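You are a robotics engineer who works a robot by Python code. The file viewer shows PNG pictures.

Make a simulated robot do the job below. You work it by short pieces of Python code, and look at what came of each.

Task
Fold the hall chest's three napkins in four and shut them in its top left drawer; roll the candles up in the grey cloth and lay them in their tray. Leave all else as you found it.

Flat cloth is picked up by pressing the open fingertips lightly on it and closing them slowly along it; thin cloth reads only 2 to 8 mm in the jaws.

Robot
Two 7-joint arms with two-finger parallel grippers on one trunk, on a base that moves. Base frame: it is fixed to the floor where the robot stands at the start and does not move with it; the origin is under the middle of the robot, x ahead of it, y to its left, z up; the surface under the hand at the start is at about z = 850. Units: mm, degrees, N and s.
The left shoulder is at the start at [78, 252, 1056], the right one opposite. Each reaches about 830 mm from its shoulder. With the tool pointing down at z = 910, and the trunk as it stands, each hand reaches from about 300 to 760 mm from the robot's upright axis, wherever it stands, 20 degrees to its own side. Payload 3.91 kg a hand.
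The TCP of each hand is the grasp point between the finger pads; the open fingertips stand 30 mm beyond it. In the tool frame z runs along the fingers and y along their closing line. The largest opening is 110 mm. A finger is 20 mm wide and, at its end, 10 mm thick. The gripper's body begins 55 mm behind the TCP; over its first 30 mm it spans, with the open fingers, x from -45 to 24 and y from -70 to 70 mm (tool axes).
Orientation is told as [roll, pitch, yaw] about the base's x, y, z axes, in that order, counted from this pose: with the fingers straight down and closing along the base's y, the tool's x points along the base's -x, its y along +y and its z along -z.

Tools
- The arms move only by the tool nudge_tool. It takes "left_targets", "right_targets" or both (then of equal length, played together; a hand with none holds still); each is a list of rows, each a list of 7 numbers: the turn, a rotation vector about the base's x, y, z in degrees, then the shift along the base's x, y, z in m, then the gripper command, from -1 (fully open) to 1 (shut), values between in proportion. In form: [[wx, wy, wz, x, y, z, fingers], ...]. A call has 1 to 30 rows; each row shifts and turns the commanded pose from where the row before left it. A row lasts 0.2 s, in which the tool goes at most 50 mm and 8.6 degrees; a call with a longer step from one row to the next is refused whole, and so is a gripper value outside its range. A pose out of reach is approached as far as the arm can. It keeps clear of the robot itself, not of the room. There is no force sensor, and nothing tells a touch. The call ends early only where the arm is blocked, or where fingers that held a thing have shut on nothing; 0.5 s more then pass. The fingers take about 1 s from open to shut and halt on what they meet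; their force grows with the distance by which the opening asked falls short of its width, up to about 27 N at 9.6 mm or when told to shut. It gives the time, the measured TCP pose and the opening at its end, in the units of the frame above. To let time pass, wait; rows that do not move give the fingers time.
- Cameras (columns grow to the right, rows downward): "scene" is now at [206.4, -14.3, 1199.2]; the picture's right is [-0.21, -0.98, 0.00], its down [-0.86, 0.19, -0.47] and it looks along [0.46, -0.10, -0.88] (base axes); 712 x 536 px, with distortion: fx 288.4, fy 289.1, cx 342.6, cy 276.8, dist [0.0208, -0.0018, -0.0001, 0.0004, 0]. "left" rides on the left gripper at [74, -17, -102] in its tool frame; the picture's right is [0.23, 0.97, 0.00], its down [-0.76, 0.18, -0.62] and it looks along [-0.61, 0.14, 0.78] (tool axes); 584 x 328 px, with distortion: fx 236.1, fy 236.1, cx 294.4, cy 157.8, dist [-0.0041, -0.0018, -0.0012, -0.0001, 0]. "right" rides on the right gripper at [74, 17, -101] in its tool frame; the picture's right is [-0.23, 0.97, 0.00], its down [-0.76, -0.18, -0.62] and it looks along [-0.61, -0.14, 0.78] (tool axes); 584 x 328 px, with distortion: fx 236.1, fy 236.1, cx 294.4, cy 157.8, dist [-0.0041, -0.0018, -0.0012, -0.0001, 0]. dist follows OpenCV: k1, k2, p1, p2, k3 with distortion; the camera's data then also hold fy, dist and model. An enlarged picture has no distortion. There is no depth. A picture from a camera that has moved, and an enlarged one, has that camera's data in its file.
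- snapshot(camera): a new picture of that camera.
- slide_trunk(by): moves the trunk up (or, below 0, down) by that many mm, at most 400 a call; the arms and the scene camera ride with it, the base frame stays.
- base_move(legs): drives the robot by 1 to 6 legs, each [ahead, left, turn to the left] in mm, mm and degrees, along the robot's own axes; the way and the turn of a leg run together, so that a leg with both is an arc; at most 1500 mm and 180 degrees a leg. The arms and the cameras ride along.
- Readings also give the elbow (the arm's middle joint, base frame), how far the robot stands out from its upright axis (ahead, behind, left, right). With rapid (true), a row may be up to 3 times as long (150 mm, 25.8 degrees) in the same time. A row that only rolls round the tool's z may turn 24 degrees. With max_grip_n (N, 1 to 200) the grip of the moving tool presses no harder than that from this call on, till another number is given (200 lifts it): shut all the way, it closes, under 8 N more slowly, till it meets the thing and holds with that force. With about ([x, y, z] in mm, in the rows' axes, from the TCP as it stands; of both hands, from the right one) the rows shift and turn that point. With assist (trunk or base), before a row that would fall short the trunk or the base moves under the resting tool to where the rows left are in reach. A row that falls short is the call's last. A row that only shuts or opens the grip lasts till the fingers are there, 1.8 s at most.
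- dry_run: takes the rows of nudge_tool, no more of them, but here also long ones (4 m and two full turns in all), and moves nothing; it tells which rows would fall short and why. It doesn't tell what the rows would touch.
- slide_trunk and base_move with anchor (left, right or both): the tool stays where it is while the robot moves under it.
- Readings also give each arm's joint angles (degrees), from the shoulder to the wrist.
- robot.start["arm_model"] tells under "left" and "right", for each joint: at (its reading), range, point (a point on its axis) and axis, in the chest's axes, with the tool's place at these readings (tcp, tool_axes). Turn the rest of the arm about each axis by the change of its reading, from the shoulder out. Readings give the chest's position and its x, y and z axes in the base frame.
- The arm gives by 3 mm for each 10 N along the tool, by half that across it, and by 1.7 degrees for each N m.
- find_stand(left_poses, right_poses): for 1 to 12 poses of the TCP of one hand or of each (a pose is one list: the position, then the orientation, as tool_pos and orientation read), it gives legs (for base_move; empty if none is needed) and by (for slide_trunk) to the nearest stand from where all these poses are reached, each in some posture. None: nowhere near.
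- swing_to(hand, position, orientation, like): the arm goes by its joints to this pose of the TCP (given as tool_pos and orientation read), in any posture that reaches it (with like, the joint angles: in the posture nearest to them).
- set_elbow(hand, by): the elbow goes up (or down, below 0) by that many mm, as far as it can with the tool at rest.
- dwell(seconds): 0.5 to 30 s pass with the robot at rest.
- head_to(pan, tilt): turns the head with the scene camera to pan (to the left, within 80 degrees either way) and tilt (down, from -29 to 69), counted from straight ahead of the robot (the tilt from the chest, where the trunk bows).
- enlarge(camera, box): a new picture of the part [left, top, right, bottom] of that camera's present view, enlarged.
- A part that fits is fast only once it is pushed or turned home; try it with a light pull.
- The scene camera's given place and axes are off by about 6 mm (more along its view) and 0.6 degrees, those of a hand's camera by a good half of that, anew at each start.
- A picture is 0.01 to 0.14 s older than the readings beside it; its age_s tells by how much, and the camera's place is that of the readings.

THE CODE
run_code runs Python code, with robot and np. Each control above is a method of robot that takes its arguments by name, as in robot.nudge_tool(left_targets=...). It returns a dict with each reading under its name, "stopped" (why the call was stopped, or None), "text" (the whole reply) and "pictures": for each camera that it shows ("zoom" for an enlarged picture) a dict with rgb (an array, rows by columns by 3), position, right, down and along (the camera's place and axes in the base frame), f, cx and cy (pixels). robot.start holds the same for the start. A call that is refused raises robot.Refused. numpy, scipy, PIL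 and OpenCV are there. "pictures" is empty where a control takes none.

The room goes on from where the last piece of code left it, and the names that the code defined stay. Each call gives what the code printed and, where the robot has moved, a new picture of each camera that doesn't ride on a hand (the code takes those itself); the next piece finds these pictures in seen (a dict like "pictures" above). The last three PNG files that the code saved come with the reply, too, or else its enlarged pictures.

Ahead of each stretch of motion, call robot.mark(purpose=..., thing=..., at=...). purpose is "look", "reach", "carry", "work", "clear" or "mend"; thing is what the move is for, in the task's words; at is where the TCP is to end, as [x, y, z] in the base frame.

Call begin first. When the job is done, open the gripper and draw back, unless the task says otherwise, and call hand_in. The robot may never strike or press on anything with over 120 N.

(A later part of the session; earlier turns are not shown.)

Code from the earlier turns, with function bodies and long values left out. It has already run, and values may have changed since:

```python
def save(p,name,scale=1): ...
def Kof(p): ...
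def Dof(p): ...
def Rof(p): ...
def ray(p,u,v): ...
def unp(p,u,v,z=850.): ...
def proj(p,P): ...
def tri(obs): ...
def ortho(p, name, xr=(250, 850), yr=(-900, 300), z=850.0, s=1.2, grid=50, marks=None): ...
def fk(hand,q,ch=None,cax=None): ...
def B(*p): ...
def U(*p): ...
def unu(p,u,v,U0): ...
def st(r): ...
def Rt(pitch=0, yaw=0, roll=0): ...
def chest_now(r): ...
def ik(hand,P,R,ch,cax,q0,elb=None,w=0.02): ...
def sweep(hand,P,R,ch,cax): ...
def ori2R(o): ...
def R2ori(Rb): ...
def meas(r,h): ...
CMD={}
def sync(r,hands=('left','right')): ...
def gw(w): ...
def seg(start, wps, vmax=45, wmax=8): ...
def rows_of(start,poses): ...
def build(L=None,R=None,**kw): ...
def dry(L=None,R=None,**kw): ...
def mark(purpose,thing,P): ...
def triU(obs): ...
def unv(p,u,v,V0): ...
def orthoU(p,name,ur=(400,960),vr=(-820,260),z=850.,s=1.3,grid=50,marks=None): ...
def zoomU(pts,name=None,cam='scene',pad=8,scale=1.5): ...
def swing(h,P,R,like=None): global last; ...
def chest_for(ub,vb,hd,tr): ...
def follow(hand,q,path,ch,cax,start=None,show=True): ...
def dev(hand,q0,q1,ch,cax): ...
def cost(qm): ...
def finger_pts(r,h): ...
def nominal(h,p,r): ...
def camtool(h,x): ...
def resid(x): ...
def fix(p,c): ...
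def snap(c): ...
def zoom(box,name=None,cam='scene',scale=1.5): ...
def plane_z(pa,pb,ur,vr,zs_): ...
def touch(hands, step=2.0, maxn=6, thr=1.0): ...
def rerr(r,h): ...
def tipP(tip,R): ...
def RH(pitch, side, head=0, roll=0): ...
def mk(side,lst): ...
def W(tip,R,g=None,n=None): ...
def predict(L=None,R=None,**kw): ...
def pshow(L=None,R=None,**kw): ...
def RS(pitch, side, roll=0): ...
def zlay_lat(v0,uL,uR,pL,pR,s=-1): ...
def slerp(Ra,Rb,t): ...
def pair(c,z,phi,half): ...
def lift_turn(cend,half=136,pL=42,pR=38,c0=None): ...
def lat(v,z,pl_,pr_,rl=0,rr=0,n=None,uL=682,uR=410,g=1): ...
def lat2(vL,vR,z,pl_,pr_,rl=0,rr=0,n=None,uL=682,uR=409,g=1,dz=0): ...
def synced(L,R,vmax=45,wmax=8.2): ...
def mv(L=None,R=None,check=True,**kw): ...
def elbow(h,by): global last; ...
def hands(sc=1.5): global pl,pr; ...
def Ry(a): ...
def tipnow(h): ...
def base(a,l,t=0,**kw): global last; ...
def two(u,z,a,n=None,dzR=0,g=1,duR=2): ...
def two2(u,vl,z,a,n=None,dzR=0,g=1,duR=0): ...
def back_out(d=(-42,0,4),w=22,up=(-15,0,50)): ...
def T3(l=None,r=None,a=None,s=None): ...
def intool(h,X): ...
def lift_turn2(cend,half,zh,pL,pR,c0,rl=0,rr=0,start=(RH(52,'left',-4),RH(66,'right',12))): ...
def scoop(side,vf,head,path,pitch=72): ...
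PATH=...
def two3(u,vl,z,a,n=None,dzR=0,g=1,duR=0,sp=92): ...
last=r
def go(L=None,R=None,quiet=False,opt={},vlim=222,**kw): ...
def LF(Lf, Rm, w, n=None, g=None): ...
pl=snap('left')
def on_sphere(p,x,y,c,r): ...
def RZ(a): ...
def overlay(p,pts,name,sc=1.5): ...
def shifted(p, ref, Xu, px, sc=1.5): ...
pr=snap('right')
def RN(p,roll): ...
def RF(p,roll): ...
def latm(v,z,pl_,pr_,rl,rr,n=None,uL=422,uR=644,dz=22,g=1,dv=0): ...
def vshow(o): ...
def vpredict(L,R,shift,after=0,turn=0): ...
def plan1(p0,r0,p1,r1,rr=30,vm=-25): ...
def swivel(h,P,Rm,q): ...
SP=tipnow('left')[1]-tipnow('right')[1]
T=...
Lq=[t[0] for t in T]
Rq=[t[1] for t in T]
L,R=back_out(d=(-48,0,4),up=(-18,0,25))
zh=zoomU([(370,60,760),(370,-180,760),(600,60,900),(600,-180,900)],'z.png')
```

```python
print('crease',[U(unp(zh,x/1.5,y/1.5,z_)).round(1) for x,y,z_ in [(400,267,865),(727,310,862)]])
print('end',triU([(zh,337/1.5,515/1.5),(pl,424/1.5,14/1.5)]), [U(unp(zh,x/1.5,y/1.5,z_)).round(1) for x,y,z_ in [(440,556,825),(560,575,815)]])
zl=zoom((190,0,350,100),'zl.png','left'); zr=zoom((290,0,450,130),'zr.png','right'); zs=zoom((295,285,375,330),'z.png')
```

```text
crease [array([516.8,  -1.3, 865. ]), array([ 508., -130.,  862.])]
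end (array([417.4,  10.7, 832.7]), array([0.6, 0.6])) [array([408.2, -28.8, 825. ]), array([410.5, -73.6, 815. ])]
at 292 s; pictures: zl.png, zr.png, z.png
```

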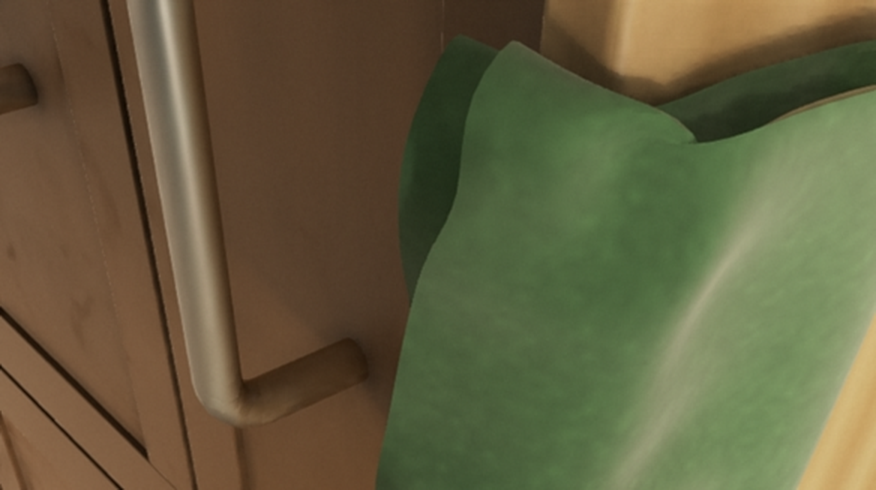

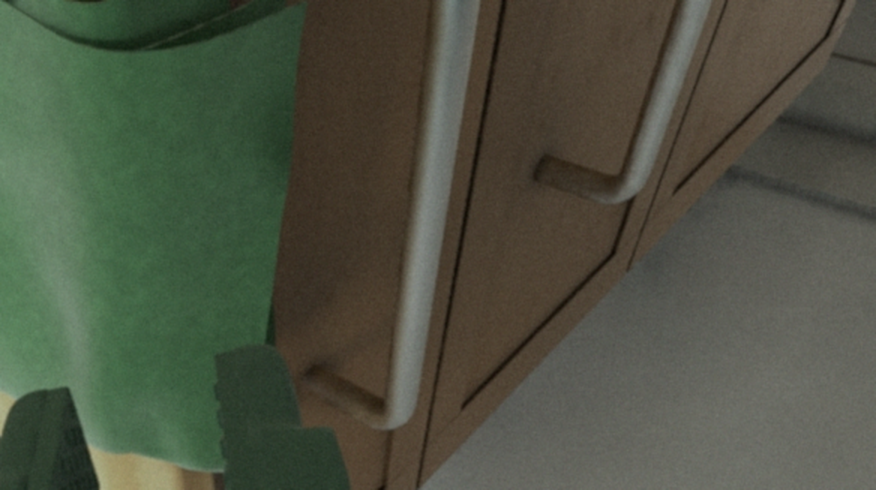

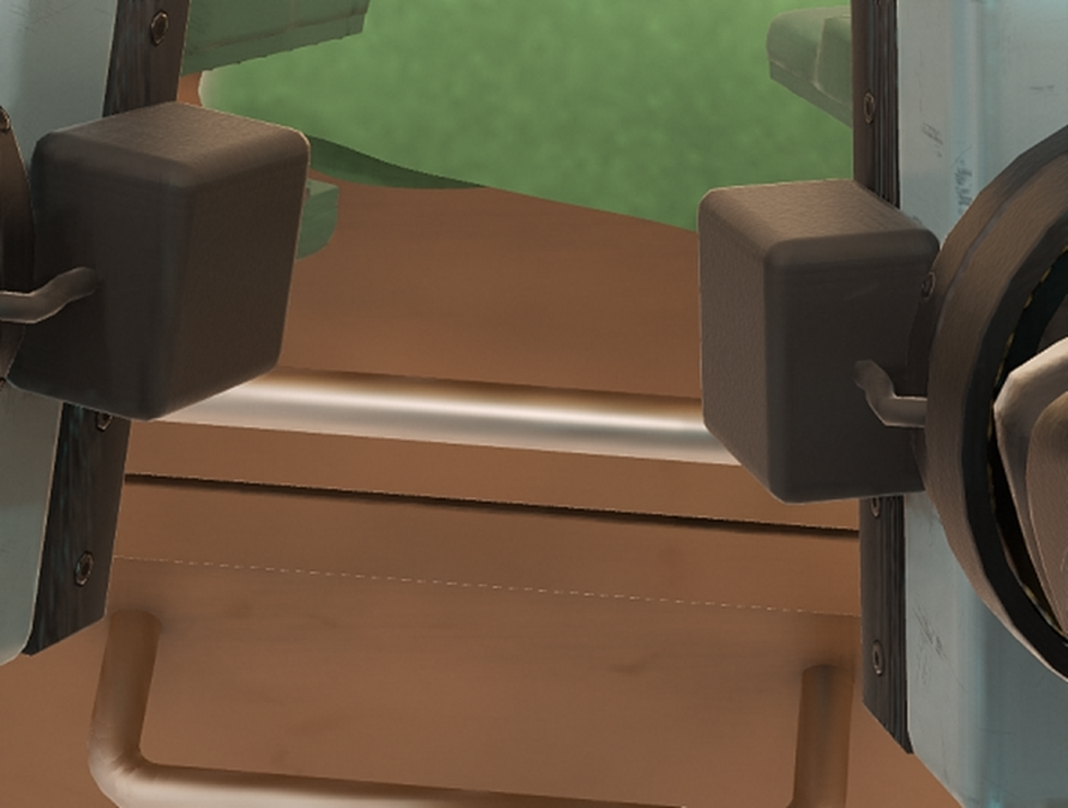

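```python
for u_ in (400,405,410): print(u_,unu(zl,215/1.5,380/1.5,u_).round(1),unu(zr,405/1.5,400/1.5,u_).round(1),unu(zs,500/1.5,417/1.5,u_).round(1))
for u_ in (445,450,455): print(u_,'foot',unu(zl,358/1.5,362/1.5,u_).round(1),unu(zr,308/1.5,378/1.5,u_).round(1),'top',unu(zl,443/1.5,20/1.5,u_).round(1),'bottom',unu(zs,480/1.5,585/1.5,u_).round(1),'foot2',unu(zs,135/1.5,620/1.5,u_).round(1),unu(zs,827/1.5,672/1.5,u_).round(1))
print(triU([(zr,540/1.5,168/1.5),(zs,135/1.5,620/1.5)]), triU([(zr,622/1.5,192/1.5),(zs,115/1.5,775/1.5)]))
```

```text
400 [400.  -91.4 758. ] [400.   42.2 745.2] [400.  -41.7 762.8]
405 [405.  -99.5 748.8] [405.   52.2 736.1] [405.  -40.9 754.7]
410 [ 410.  -107.6  739.6] [410.   62.2 727. ] [410.  -40.1 746.5]
445 foot [ 445.  -107.1  755.1] [445.   55.5 745.3] top [445.   -9.6 786. ] bottom [445.  -28.1 617.2] foot2 [445.   53.5 587.9] [ 445.  -107.5  589.4]
450 foot [ 450.  -113.4  748.4] [450.   63.2 738.6] top [450.  -12.9 780.2] bottom [450.  -27.2 608.2] foot2 [450.   55.4 578.6] [ 450.  -107.5  580.1]
455 foot [ 455.  -119.7  741.6] [455.   70.9 731.9] top [455.  -16.2 774.4] bottom [455.  -26.4 599.2] foot2 [455.   57.2 569.2] [ 455.  -107.6  570.7]
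(array([447.5,  54.9, 573.4]), array([4.7, 4.7])) (array([406.2,  51.7, 576.8]), array([4.5, 4.5]))
at 292 s; pictures: none, as the robot has not moved
```

```python
RG=RH(72,'left',-12); RHd=RH(52,'right',0)
P3=[(368,862,90,3),(392,841,100,2),(442,841,100,3),(444,845,90,1)]+PATH[2:]
L=scoop('left',-55,-12,P3)
R=[W((338,-185,880),slerp(CMD['right']['R'],RH(55,'right',12),0.6),gw(40),3),W((338,-200,850),RH(55,'right',12),gw(40),2)]
R+= [R[-1][:3]+(1,)]*(len(L)-2)
pshow(L,R)
mark('reach','green napkin',L[-1][0])
r=mv(L,R)
zh=zoomU([(370,60,760),(370,-180,760),(600,60,900),(600,-180,900)],'z.png')
hands()
```

```text
left max err 0.0 elbow v 76.0 121.0 min z 881.0 end [-79.  82. 886.] q end [ 14.  -9. -19. 102. -19. -30. -80.]
right max err 0.0 elbow v -396.0 -340.0 min z 882.0 end [ -86. -396.  882.] q end [ 13.   9. -30. 121. -14. -62. -68.]
left t 297.4 at [388.9 -50.9 861.9] err [-0.2 -0.3 -0.4] rot err [ 0.1 -0.1 -0.1] w 3.5 elbow [-66. 115. 882.] q [ 17.  -3. -25. 102. -25. -33. -68.]
right t 297.4 at [ 314.4 -206.3  866.8] err [ 0.4 -1.2 -0.4] rot err [0.1 0.  0.3] w 39.5 elbow [ -84. -399.  883.] q [ 14.   9. -30. 121. -13. -62. -68.]
at 298 s; pictures: scene, z.png, l0.png, r0.png
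```

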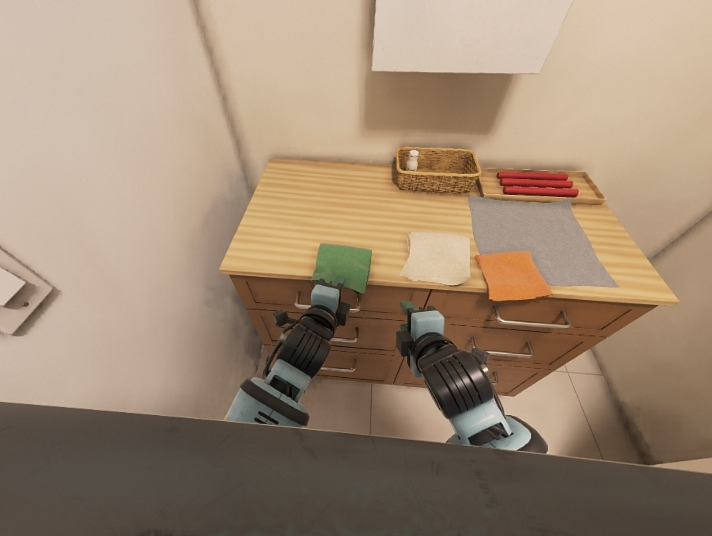

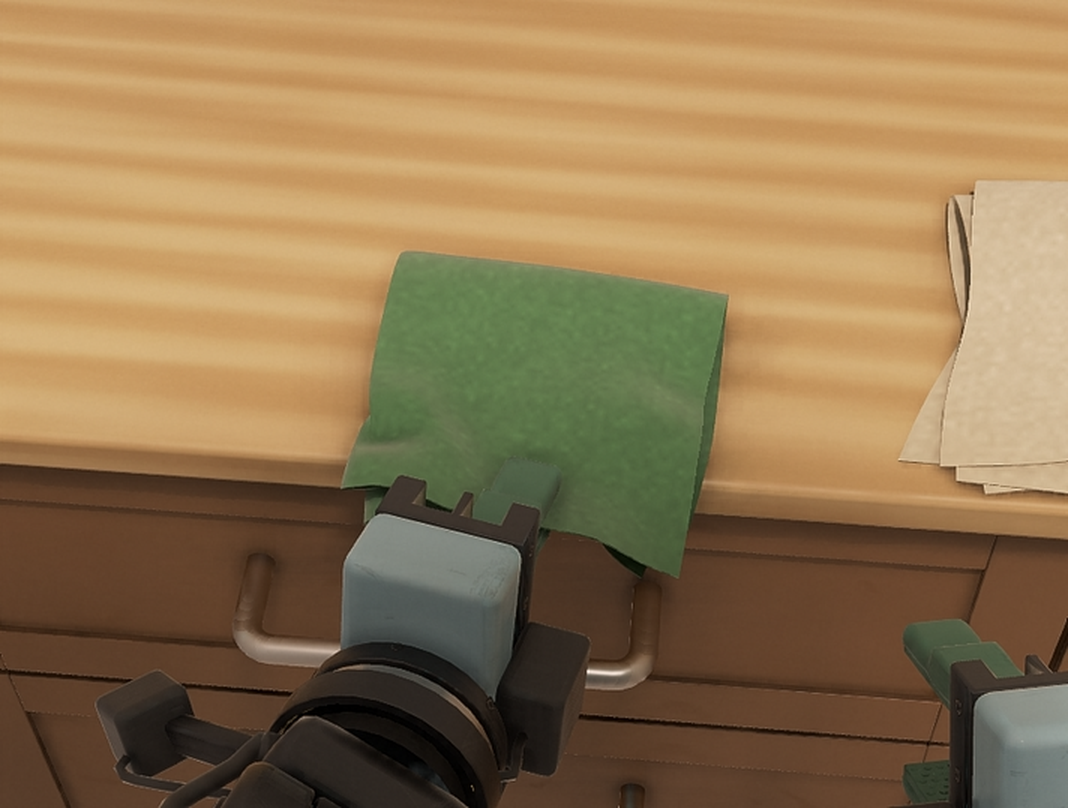

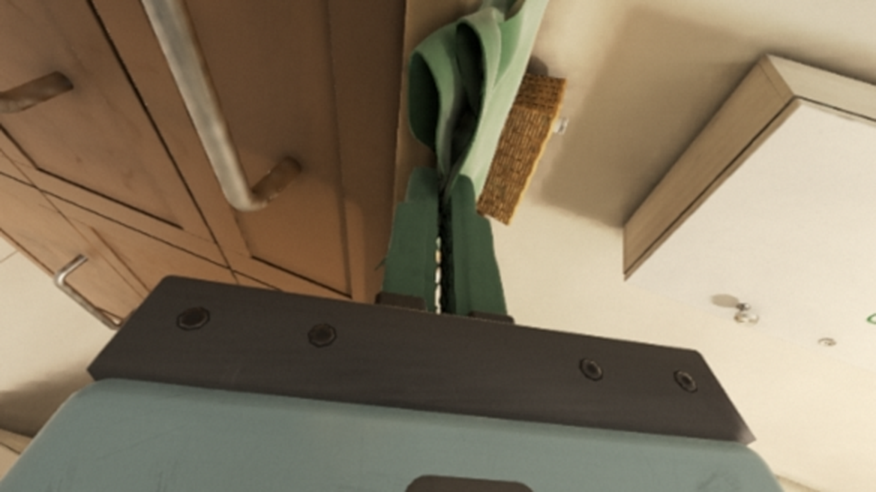

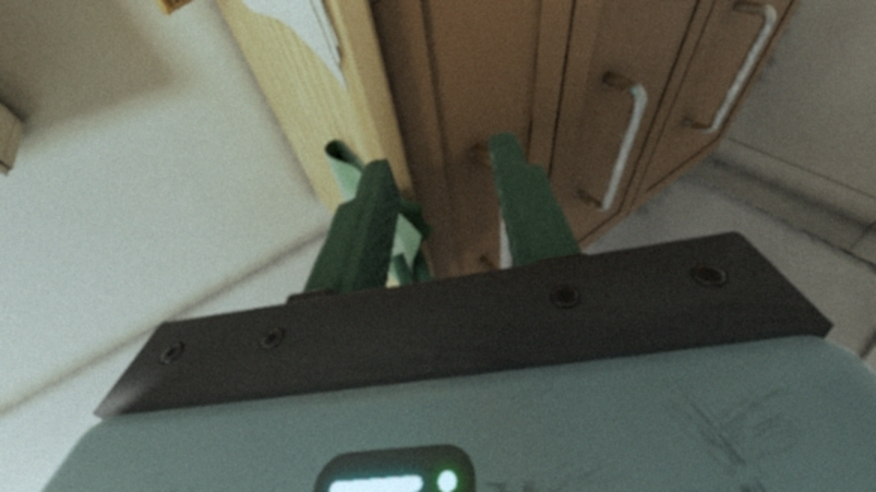

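```python
print('bend',triU([(pl,243/1.5,199/1.5),(zh,638/1.5,672/1.5)]))
print('foot',triU([(pl,291/1.5,168/1.5),(pr,478/1.5,156/1.5)]),triU([(pl,291/1.5,168/1.5),(zh,648/1.5,585/1.5)]),triU([(pr,478/1.5,156/1.5),(zh,648/1.5,585/1.5)]))
print('foot L',triU([(pr,484/1.5,260/1.5),(zh,260/1.5,560/1.5)]))
print('drawer top right corner',unu(zh,996/1.5,538/1.5,447).round(1))
zl=zoom((240,0,380,140),'zl.png','left')
```

```text
bend (array([ 409.9, -105.7,  749. ]), array([1.2, 1.2]))
foot (array([ 438.7, -104.2,  753.5]), array([3.3, 3.3])) (array([ 447.3, -108.1,  754. ]), array([2.9, 2.9])) (array([ 443.6, -104.8,  753.2]), array([6.8, 6.8]))
foot L (array([448.6,  58.7, 744.3]), array([5.9, 5.9]))
drawer top right corner [ 447.  -239.7  808.8]
at 298 s; pictures: zl.png
```

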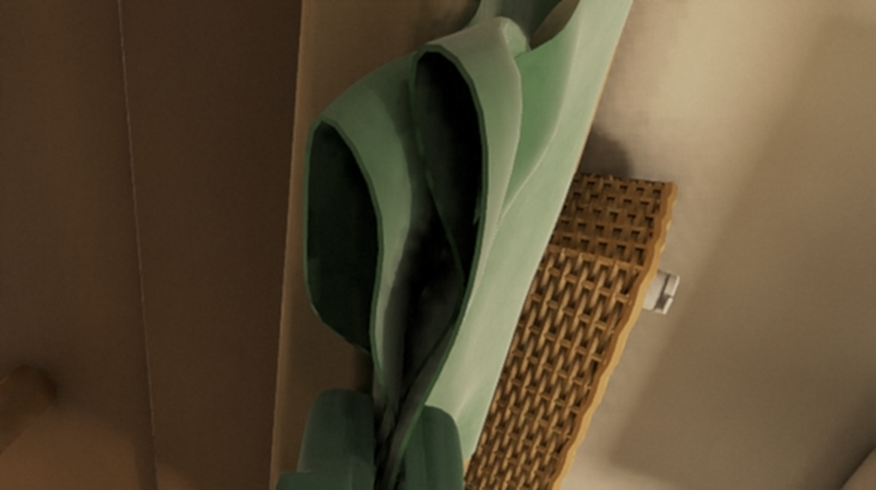

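```python
bar=np.array([405,-65,751.])
def HW(u,pitch,g,n=None,back=0,v=-65):
    Rm=RH(pitch,'right',0); return (np.array([u,v,751.])-Rm[:,2]*(8+back),Rm,g,n)
def dryU(L=None,R=None):
    L,R=synced(L,R); ps=build(L,R); n=len(list(ps.values())[0]); k=int(np.ceil(n/30)); idx=sorted(set(list(range(k-1,n,k))+[n-1]))[-30:]
    return robot.dry_run(**{h+'_targets':rows_of(CMD[h],[ps[h][i] for i in idx]) for h in ps})['text']
RGl=RH(45,'left',-8)
Lq=[W((412,-45,900),slerp(RG,RGl,0.3),1,2),W((405,10,975),slerp(RG,RGl,0.75),1,3),W((405,55,1005),RGl,1,3),W((405,55,1005),RGl,1,1)]
Rq=[R[-1][:3]+(2,),HW(405,54,gw(36),3,back=75,v=-150),HW(405,52,gw(36),3,back=50),HW(405,52,gw(36),1,back=40)]
pshow(Lq,Rq); print(dryU(Lq,Rq))
for pe,ue in [(52,210),(35,210),(25,180),(10,130)]:
    L2=Lq+[Lq[-1]]*2; R2=Rq+[HW(405,52,gw(36)),HW(ue,pe,1)]
    print(pe,ue); pshow(None,R2); print(dryU(L2,R2)[:300])
```

```text
left max err 0.0 elbow v 117.0 132.0 min z 883.0 end [ 67. 132. 919.] q end [  40.   -1.  -13.  125.    0. -102.  -84.]
right max err 0.0 elbow v -397.0 -249.0 min z 880.0 end [ -31. -249.  905.] q end [ 23. -17. -34.  80. -45. -53. -44.]
every row is in reach
52 210
right max err 0.0 elbow v -397.0 -246.0 min z 880.0 end [-166. -280.  899.] q end [ -0. -10. -45.  96. -60. -55. -34.]
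every row is in reach
35 210
right max err 0.0 elbow v -397.0 -246.0 min z 880.0 end [-146. -256.  902.] q end [  3. -15. -41.  99. -42. -69. -51.]
every row is in reach
25 180
right max err 0.0 elbow v -397.0 -245.0 min z 880.0 end [-153. -245.  907.] q end [  1. -17. -40. 102. -37. -78. -56.]
every row is in reach
10 130
right max err 0.0 elbow v -397.0 -229.0 min z 880.0 end [-164. -229.  917.] q end [ -1. -20. -39. 105. -32. -92. -61.]
every row is in reach
at 298 s; pictures: scene
```

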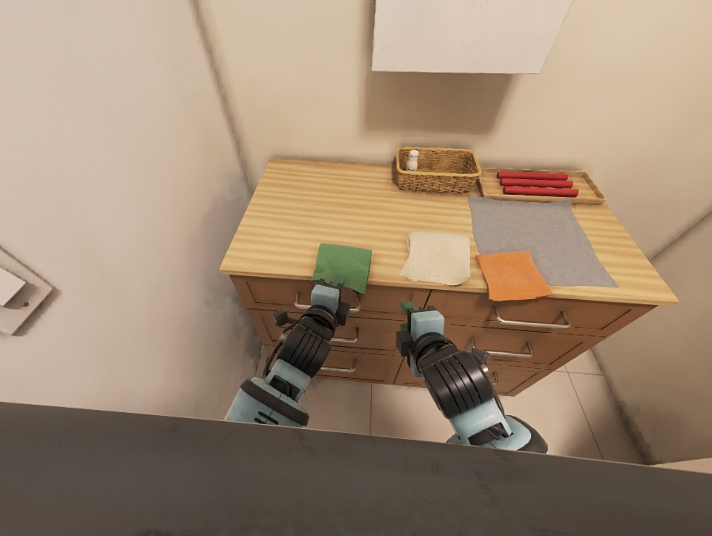

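```python
for z_ in (740,640,560):
    for u_ in (140,100,60,20,-10):
        Rm=Rt(0,0,0)
        t=dryU(None,[W((250,-200,z_+60),Rm,1,3),W((u_,-108,z_),Rm,1,3)])
        print(z_,u_,t[:160].replace('\n',' '))
        if 'every' not in t: break
```

```text
740 140 every row is in reach
740 100 every row is in reach
740 60 every row is in reach
740 20 every row is in reach
740 -10 right hand would fall short: row 21 (row 21: the arm would meet the robot's body; short by 21.0 mm and 0.0 degrees; no clear posture reaches the last pose from 
640 140 every row is in reach
640 100 every row is in reach
640 60 every row is in reach
640 20 every row is in reach
640 -10 every row is in reach
560 140 every row is in reach
560 100 every row is in reach
560 60 every row is in reach
560 20 every row is in reach
560 -10 every row is in reach
at 298 s; pictures: scene
```

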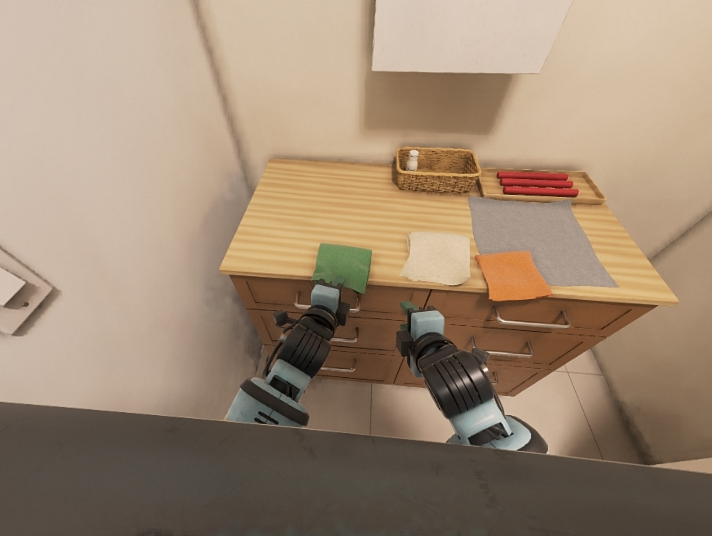

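```python
mark('reach','top left drawer',HW(405,52,1)[0])
r=mv(Lq,Rq)
hands()
zh=zoomU([(340,120,700),(340,-180,700),(460,120,1000),(460,-180,900)],'z.png')
```

```text
left t 299.8 at [ 383.3   56.9 1026.6] err [-0.7 -1.   0.4] rot err [ 0.1 -0.1 -0.2] w 3.5 elbow [ 66. 133. 919.] q [  40.   -1.  -13.  125.    0. -102.  -85.]
right t 299.8 at [367.  -65.8 779.7] err [-0.1 -0.8 -0.9] rot err [ 0.2 -0.2 -0.2] w 36.8 elbow [  10. -294.  902.] q [ 31.  -8. -48.  80. -37. -62. -32.]
at 300 s; pictures: scene, l0.png, r0.png, z.png
```

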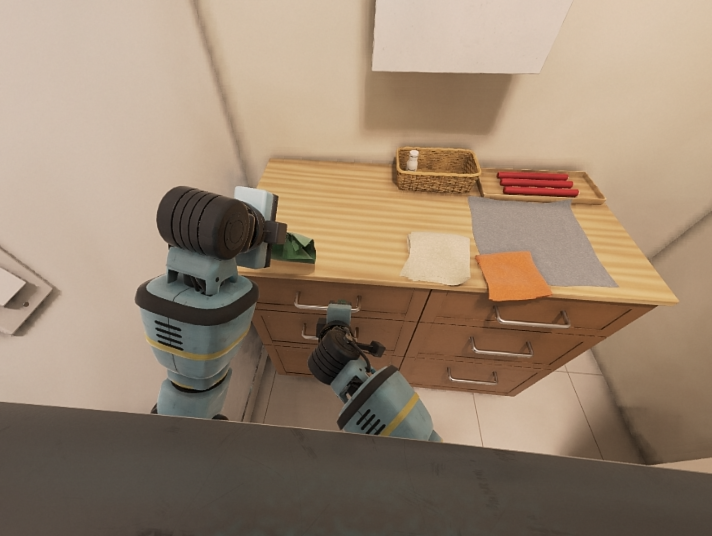

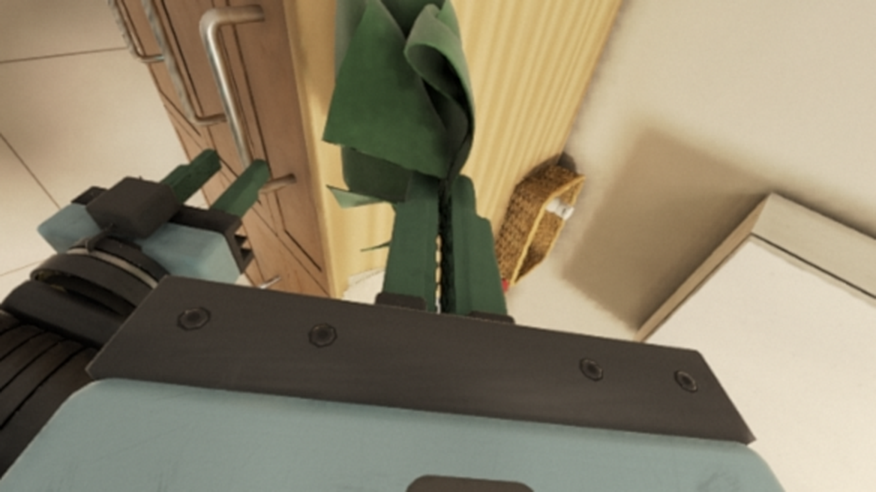

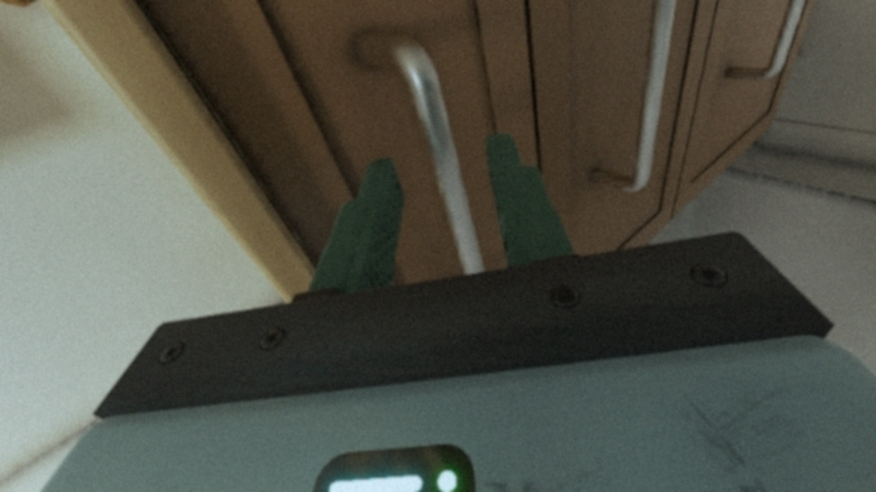

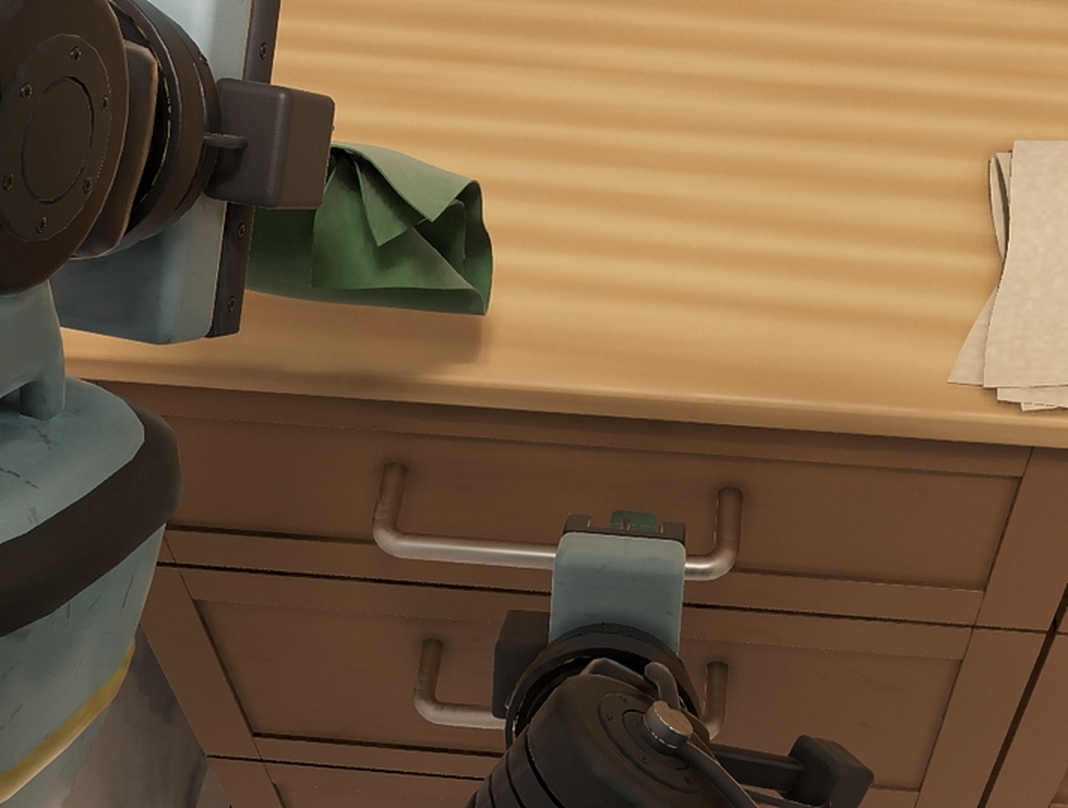

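```python
mark('reach','top left drawer',HW(405,52,1)[0])
r=mv(None,[HW(405,52,gw(36),3),HW(405,52,1,3)])
if 7<r['right_gripper_width']<18:
    mark('work','top left drawer',HW(195,42,1)[0])
    r=mv(None,[HW(395,52,1,2),HW(365,52,1,2),HW(290,50,1,3),HW(195,42,1,4)])
hands()
zh=zoomU([(170,220,650),(170,-270,650),(460,220,850),(460,-270,850),(170,220,830),(170,-270,830)],'z.png')
```

```text
right t 302.5 at [399.4 -65.8 755.7] err [ 0.7 -0.8 -0.2] rot err [-0.4 -0.4  0.3] w 11.9 elbow [  35. -284.  914.] q [ 36.  -9. -46.  68. -37. -55. -29.]
right t 305.2 at [194.6 -64.8 758.3] err [5.  0.2 1.4] rot err [-0.4 -0.8  0.3] w 11.9 elbow [ -66. -344.  882.] q [ 19.   2. -65. 100. -36. -80. -25.]
at 305 s; pictures: scene, l0.png, r0.png, z.png
```

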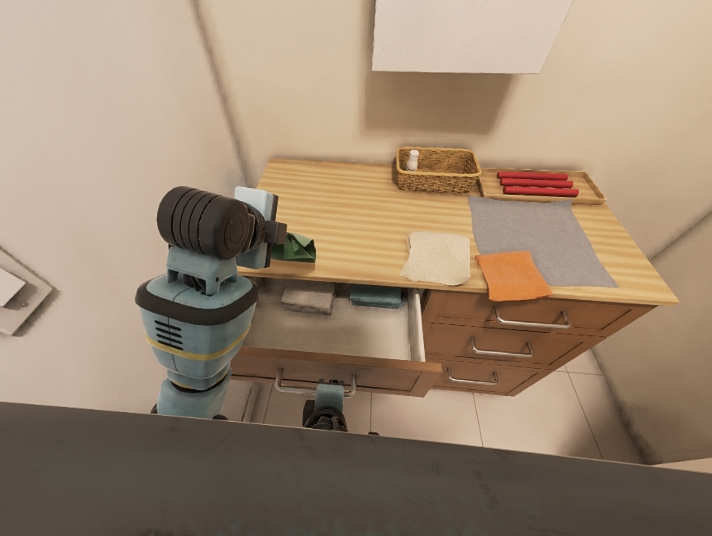

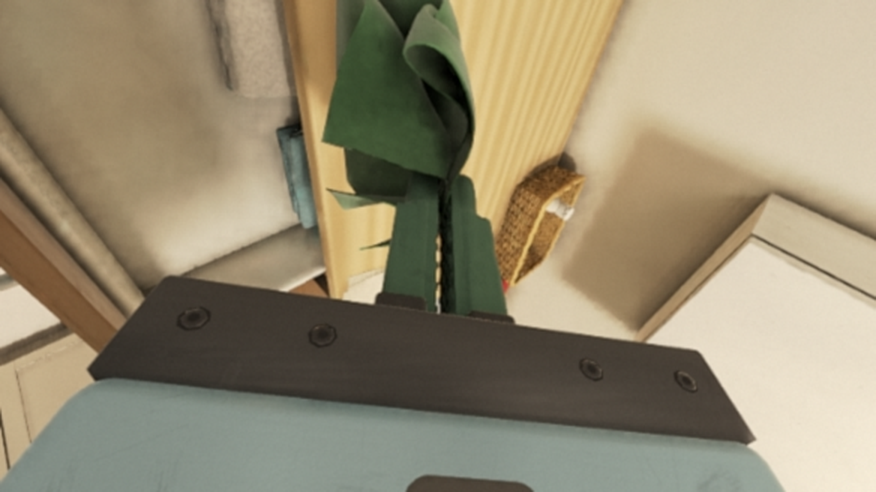

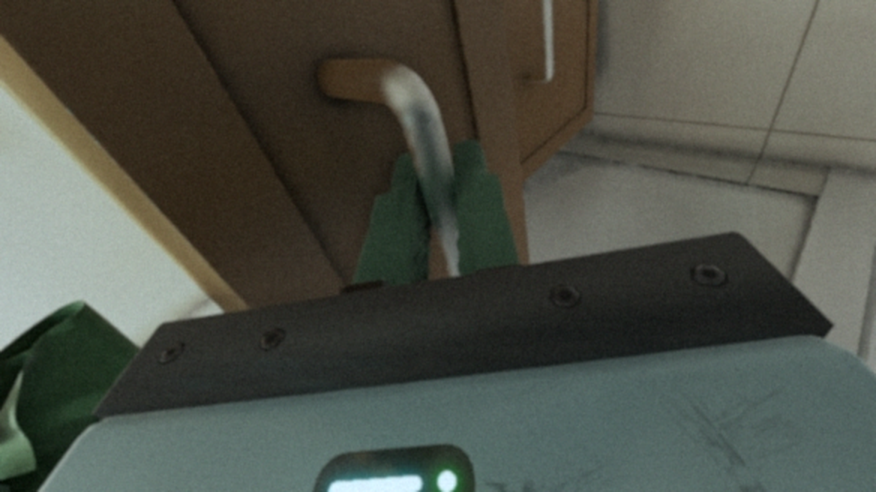

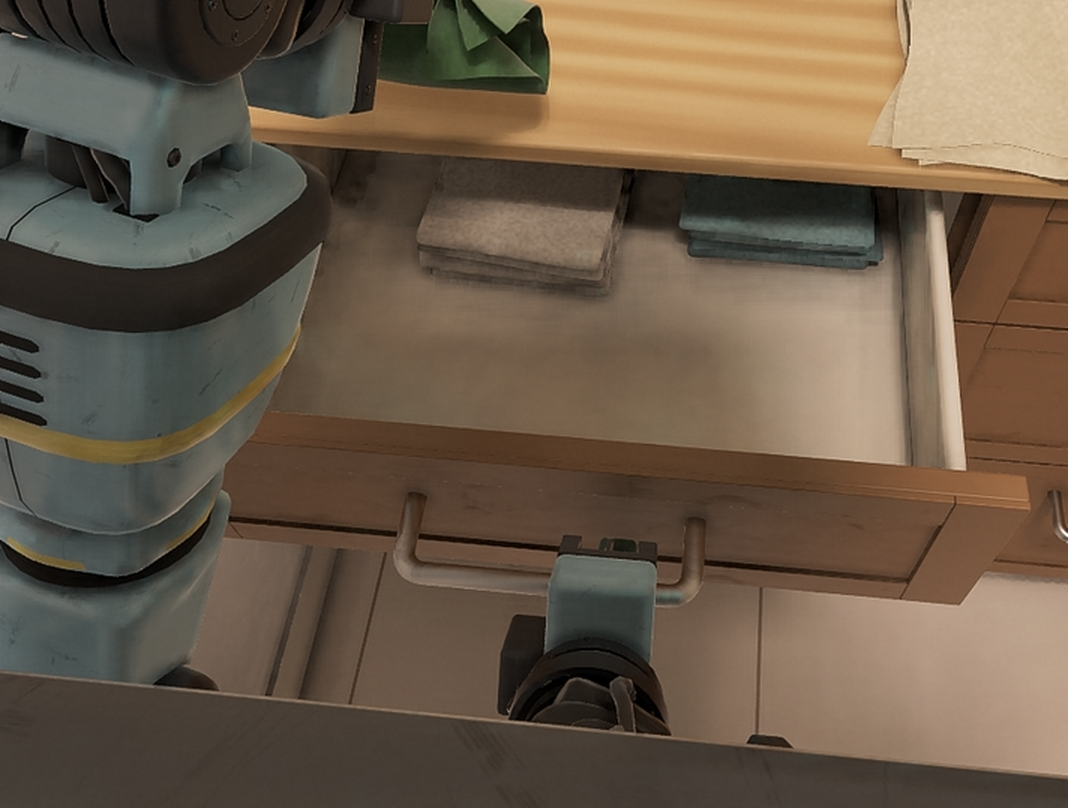

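```python
zl=zoom((100,0,240,190),'zl.png','left')
zs=zoom((270,275,450,400),'z.png')
```

```text
at 305 s; pictures: zl.png, z.png
```

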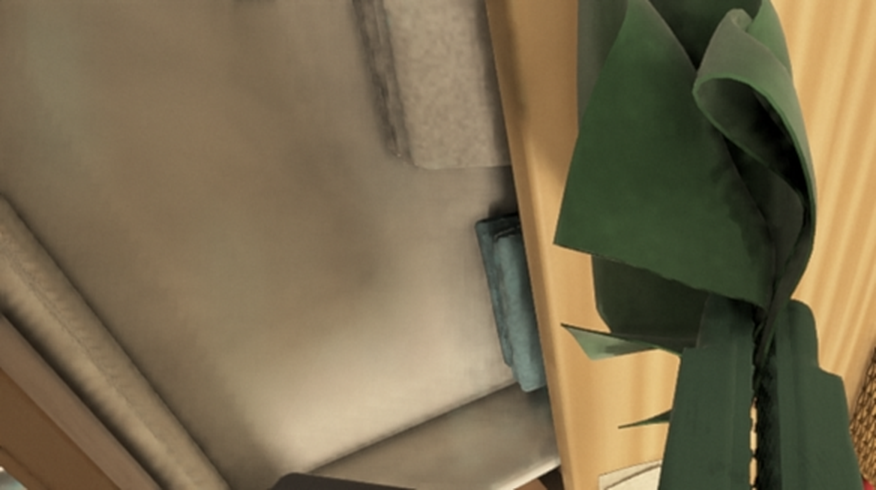

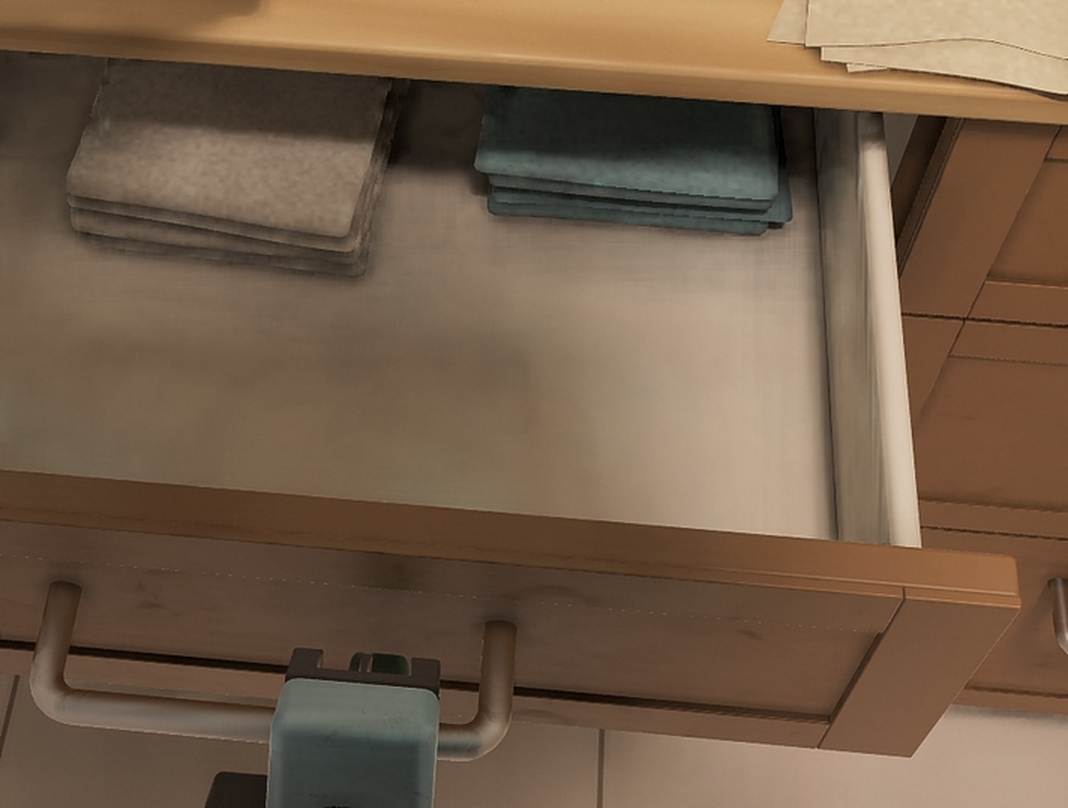

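```python
for nm,a,b in [('blue low left',(488,211),(475,224)),('blue top left',(475,167),(498,236)),('blue top right',(775,200),(527,392)),('grey low right',(362,276),(395,157)),('grey top right',(347,237),(418,168))]:
    print(nm,triU([(zs,a[0]/1.5,a[1]/1.5),(zl,b[0]/1.5,b[1]/1.5)]))
for z_ in (680,690,700,710):
    print(z_,'wall-floor',U(unp(zs,822/1.5,300/1.5,z_)).round(1),U(unp(zl,400/1.5,432/1.5,z_)).round(1),'front-floor',U(unp(zl,120/1.5,345/1.5,z_)).round(1),U(unp(zl,230/1.5,485/1.5,z_)).round(1))
print('front top corner',unv(zs,1017/1.5,560/1.5,-280).round(1),[unu(zs,x/1.5,y/1.5,239).round(1) for x,y in [(1020,605),(910,757),(903,588)]])
for z_ in (770,785,800): print(z_,'side top',U(unp(zs,890/1.5,300/1.5,z_)).round(1),U(unp(zl,530/1.5,475/1.5,z_)).round(1))
print('left side',[U(unp(zh,x/1.5,y/1.5,695)).round(1) for x,y in [(345,152),(333,190)]], 'grey left',U(unp(zs,75/1.5,232/1.5,700)).round(1))
```

```text
blue low left (array([468.1, -88.2, 678. ]), array([1.3, 1.3]))
blue top left (array([468.7, -81. , 713.3]), array([1.9, 1.9]))
blue top right (array([ 464.2, -221.1,  714.9]), array([0.4, 0.4]))
grey low right (array([428.2, -32. , 678.2]), array([0.2, 0.2]))
grey top right (array([429.1, -26.1, 711. ]), array([0.4, 0.4]))
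680 wall-floor [ 433.2 -247.1  680. ] [ 372.7 -239.3  680. ] front-floor [ 267.3 -100.8  680. ] [ 267.3 -222.1  680. ]
690 wall-floor [ 427.4 -245.1  690. ] [ 371.3 -229.8  690. ] front-floor [268.5 -94.8 690. ] [ 268.5 -213.   690. ]
700 wall-floor [ 421.5 -243.   700. ] [ 369.9 -220.3  700. ] front-floor [269.7 -88.7 700. ] [ 269.7 -204.   700. ]
710 wall-floor [ 415.6 -240.9  710. ] [ 368.4 -210.8  710. ] front-floor [270.8 -82.7 710. ] [ 270.9 -194.9  710. ]
front top corner [ 258.2 -280.   815.2] [array([ 239. , -276.3,  824.2]), array([ 239. , -278.1,  651.4]), array([ 239. , -236.9,  830.1])]
770 side top [ 382.8 -256.   770. ] [ 431.5 -251.4  770. ]
785 side top [ 373.9 -252.2  785. ] [ 425.9 -232.5  785. ]
800 side top [ 365.  -248.4  800. ] [ 420.4 -213.6  800. ]
left side [array([529.8, 187.3, 695. ]), array([492.7, 186.9, 695. ])] grey left [426.9 101.7 700. ]
at 305 s; pictures: none, as the robot has not moved
```

```python
mark('work','top left drawer',HW(130,32,1)[0])
r=mv(None,[HW(130,32,1,4)])
hands()
print(meas(r,'right')[0]+CMD['right']['R'][:,2]*8)
```

```text
right t 306.7 at [131.  -64.9 759.8] err [5.2 0.1 2. ] rot err [-0.5 -0.9  0.4] w 11.9 elbow [ -76. -352.  881.] q [ 18.   4. -70. 106. -29. -91. -24.]
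[135.19233063 -64.88118327 753.01561523]
at 307 s; pictures: scene, l0.png, r0.png
```

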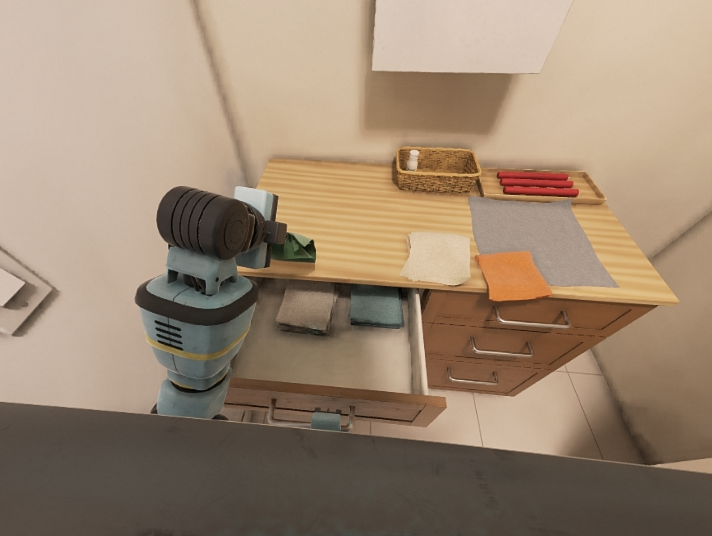

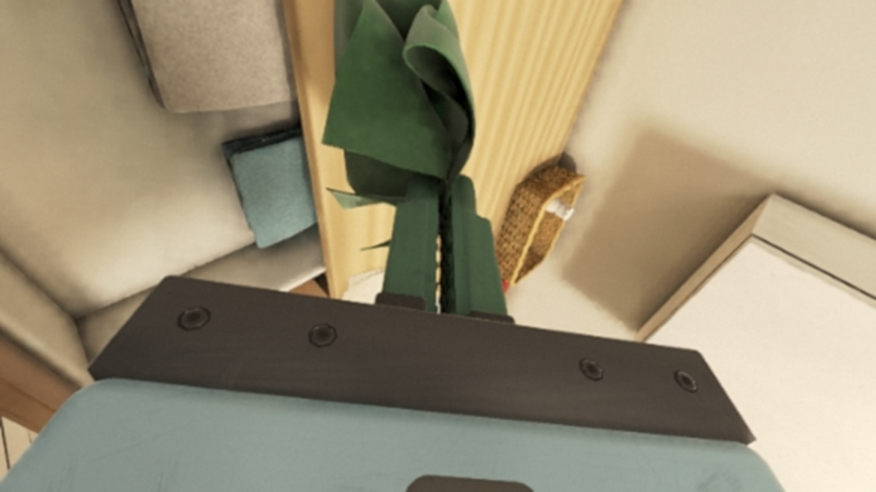

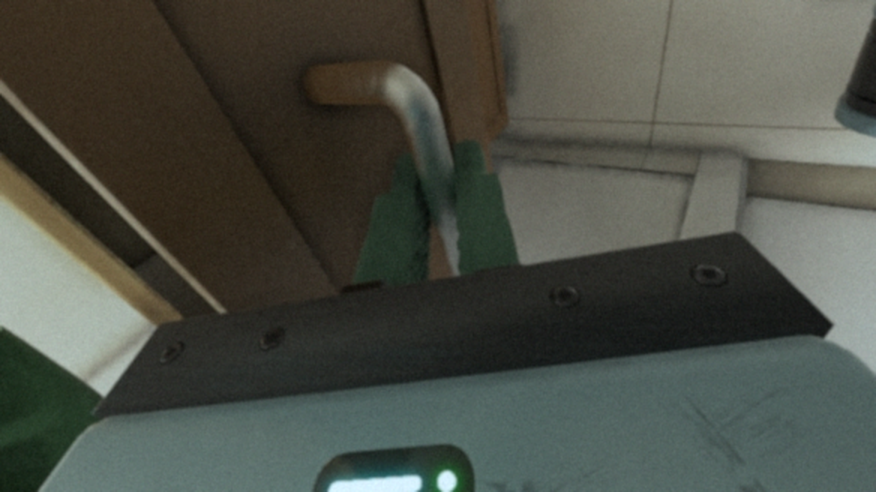

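```python
zb=zoomU([(420,-170,850),(420,-380,850),(620,-170,890),(620,-380,890)],'z.png')
def RD(side,pitch,roll=0,yaw=180): return Rt(pitch,-yaw if side=='left' else yaw,roll)
for pa,pb in [(14,8),(8,4)]:
    Lq=[W((405,55,1005),RGl,1,2),W((375,75,985),slerp(RGl,RD('left',pa),0.2),1,3),W((320,120,910),slerp(RGl,RD('left',pa),0.6),1,5),W((286,160,800),RD('left',pa),1,6),
        W((286,150,765),RD('left',pa),1,2),W((286,110,725),RD('left',pb,8),1,3),W((286,78,697),RD('left',pb,22),1,3)]
    o=predict(*synced(Lq,None)); print(pa,o['left']['err']); print(np.c_[o['left']['Q'][::2],o['left']['E'][::2]].round()); print(dryU(Lq,None))
```

```text
14 3.0595288279260456e-05
[[  40.   -1.  -13.  125.    0. -102.  -84.   67.  132.  919.]
 [  40.    1.  -12.  126.    4. -104.  -89.   64.  146.  917.]
 [  38.    6.  -11.  128.   11. -107.  -97.   57.  174.  916.]
 [  35.   12.  -11.  128.   19. -108. -106.   39.  209.  913.]
 [  32.   18.  -11.  128.   24. -108. -116.   20.  243.  915.]
 [  29.   24.  -13.  127.   28. -106. -125.    3.  271.  919.]
 [  27.   28.  -16.  124.   29. -102. -134.  -10.  292.  926.]
 [  26.   32.  -20.  120.   28.  -99. -143.  -19.  310.  933.]
 [  25.   32.  -24.  116.   26.  -95. -147.  -25.  312.  933.]
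 [  26.   29.  -29.  111.   21.  -95. -146.  -17.  291.  923.]
 [  30.   23.  -35.  103.   15.  -98. -144.    4.  257.  914.]
 [  33.   17.  -42.   96.    5. -102. -139.   21.  222.  909.]]
every row is in reach
8 2.9698424277586374e-05
[[  40.   -1.  -13.  125.    0. -102.  -84.   67.  132.  919.]
 [  40.    1.  -12.  126.    4. -104.  -89.   65.  146.  918.]
 [  39.    6.  -10.  127.   12. -108.  -97.   61.  173.  917.]
 [  36.   12.  -10.  127.   20. -110. -107.   45.  206.  915.]
 [  34.   17.  -10.  126.   27. -111. -117.   30.  238.  917.]
 [  32.   22.  -12.  124.   30. -110. -126.   16.  265.  921.]
 [  30.   26.  -15.  121.   32. -107. -135.    5.  285.  926.]
 [  29.   30.  -20.  117.   32. -105. -144.   -1.  301.  933.]
 [  28.   31.  -24.  113.   30. -101. -148.   -7.  303.  932.]
 [  29.   27.  -29.  108.   24.  -99. -147.   -1.  283.  924.]
 [  32.   22.  -35.  101.   18. -101. -145.   16.  252.  916.]
 [  35.   16.  -42.   93.    8. -104. -141.   33.  219.  912.]]
every row is in reach
at 307 s; pictures: scene, z.png
```

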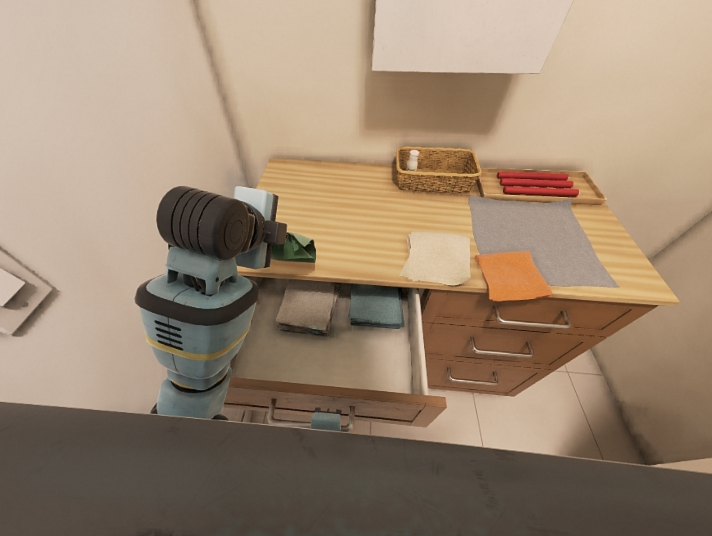

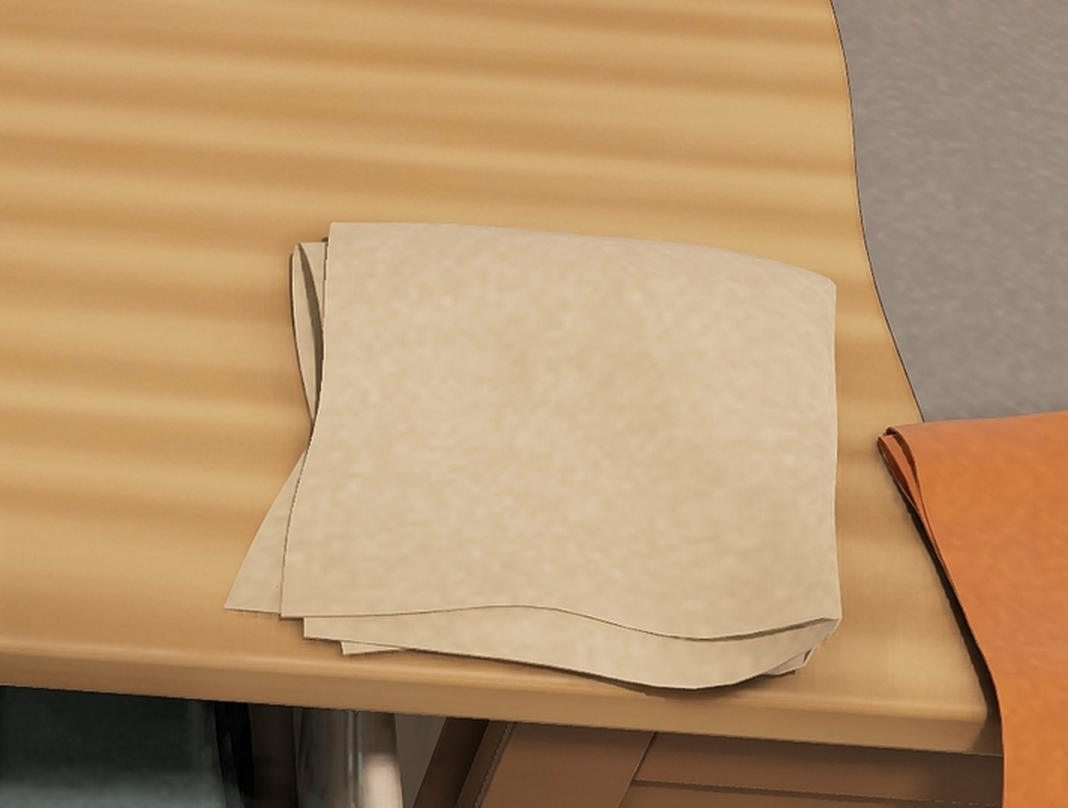

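```python
ch,cax=chest_now(last); q0=np.array(last['left_joint angles'],float)
Rt1=RD('left',16); Pt1=tipP((288,152,815),Rt1)
qt,e,pts=ik('left',Pt1,Rt1,ch,cax,np.array([25,0,0,120,0,-100,-165.]),elb=np.array([0,175,890.]),w=0.5); print(qt.round(),e,pts[3].round())
for s in np.linspace(0,1,9):
    pts,T=fk('left',q0+(qt-q0)*s,ch,cax); print(round(s,2),'elbow',pts[3].round(),'tip',(pts[-1]+T[:,2]*30).round(),'dir',T[:,2].round(2),'cam',(pts[-1]+T@np.array([74,-17,-102])).round())
q=qt
for w in [W((286,146,765),RD('left',12),1,2),W((286,110,725),RD('left',8,8),1,3),W((286,78,697),RD('left',6,22),1,3)]:
    q,e,pts=ik('left',w[0],w[1],ch,cax,q); print(q.round(),round(e,1),pts[3].round(),pts[5].round())
print([U(unp(zb,x/1.5,y/1.5,z_)).round(1) for x,y,z_ in [(330,224,865),(600,236,872),(835,285,875),(225,608,850),(282,616,853),(305,637,852),(343,654,850),(520,605,862),(520,660,853),(700,688,855),(840,620,870)]])
```

```text
[  20.   11.   -6.  121.   10. -106. -169.] 0.20601110407846546 [-44. 205. 889.]
0.0 elbow [ 67. 132. 919.] tip [ 405.   54. 1005.] dir [ 0.7  -0.1  -0.71] cam [ 311.  143. 1086.]
0.12 elbow [ 54. 142. 912.] tip [396.  66. 977.] dir [ 0.66 -0.09 -0.75] cam [ 317.  153. 1075.]
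0.25 elbow [ 40. 151. 906.] tip [385.  78. 951.] dir [ 0.61 -0.07 -0.79] cam [ 323.  161. 1062.]
0.38 elbow [ 27. 160. 901.] tip [372.  90. 925.] dir [ 0.56 -0.06 -0.83] cam [ 327.  167. 1049.]
0.5 elbow [ 13. 169. 897.] tip [358. 102. 901.] dir [ 0.5  -0.05 -0.86] cam [ 331.  170. 1034.]
0.62 elbow [ -1. 178. 894.] tip [342. 114. 877.] dir [ 0.45 -0.04 -0.89] cam [ 333.  172. 1018.]
0.75 elbow [-15. 187. 891.] tip [325. 127. 855.] dir [ 0.39 -0.02 -0.92] cam [ 332.  172. 1000.]
0.88 elbow [-29. 196. 890.] tip [307. 139. 834.] dir [ 0.33 -0.01 -0.94] cam [329. 171. 982.]
1.0 elbow [-44. 205. 889.] tip [288. 152. 815.] dir [ 0.28  0.   -0.96] cam [323. 169. 962.]
[  19.   10.   -8.  113.    9. -101. -169.] 0.0 [-49. 200. 887.] [240. 146. 980.]
[  22.    6.  -17.  103.   -3. -101. -163.] 0.0 [-34. 172. 886.] [256.  79. 941.]
[  26.    1.  -28.   90.  -18. -102. -155.] 0.0 [-10. 136. 890.] [265.  -4. 900.]
[array([ 585.9, -229.2,  865. ]), array([ 580.1, -305.7,  872. ]), array([ 562.4, -368.9,  875. ]), array([ 449. , -196.2,  850. ]), array([ 445.2, -210.8,  853. ]), array([ 439.4, -216.7,  852. ]), array([ 436.1, -226.9,  850. ]), array([ 447.2, -271.5,  862. ]), array([ 435.9, -272.6,  853. ]), array([ 429.2, -317.7,  855. ]), array([ 443. , -350.7,  870. ])]
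at 307 s; pictures: none, as the robot has not moved
```

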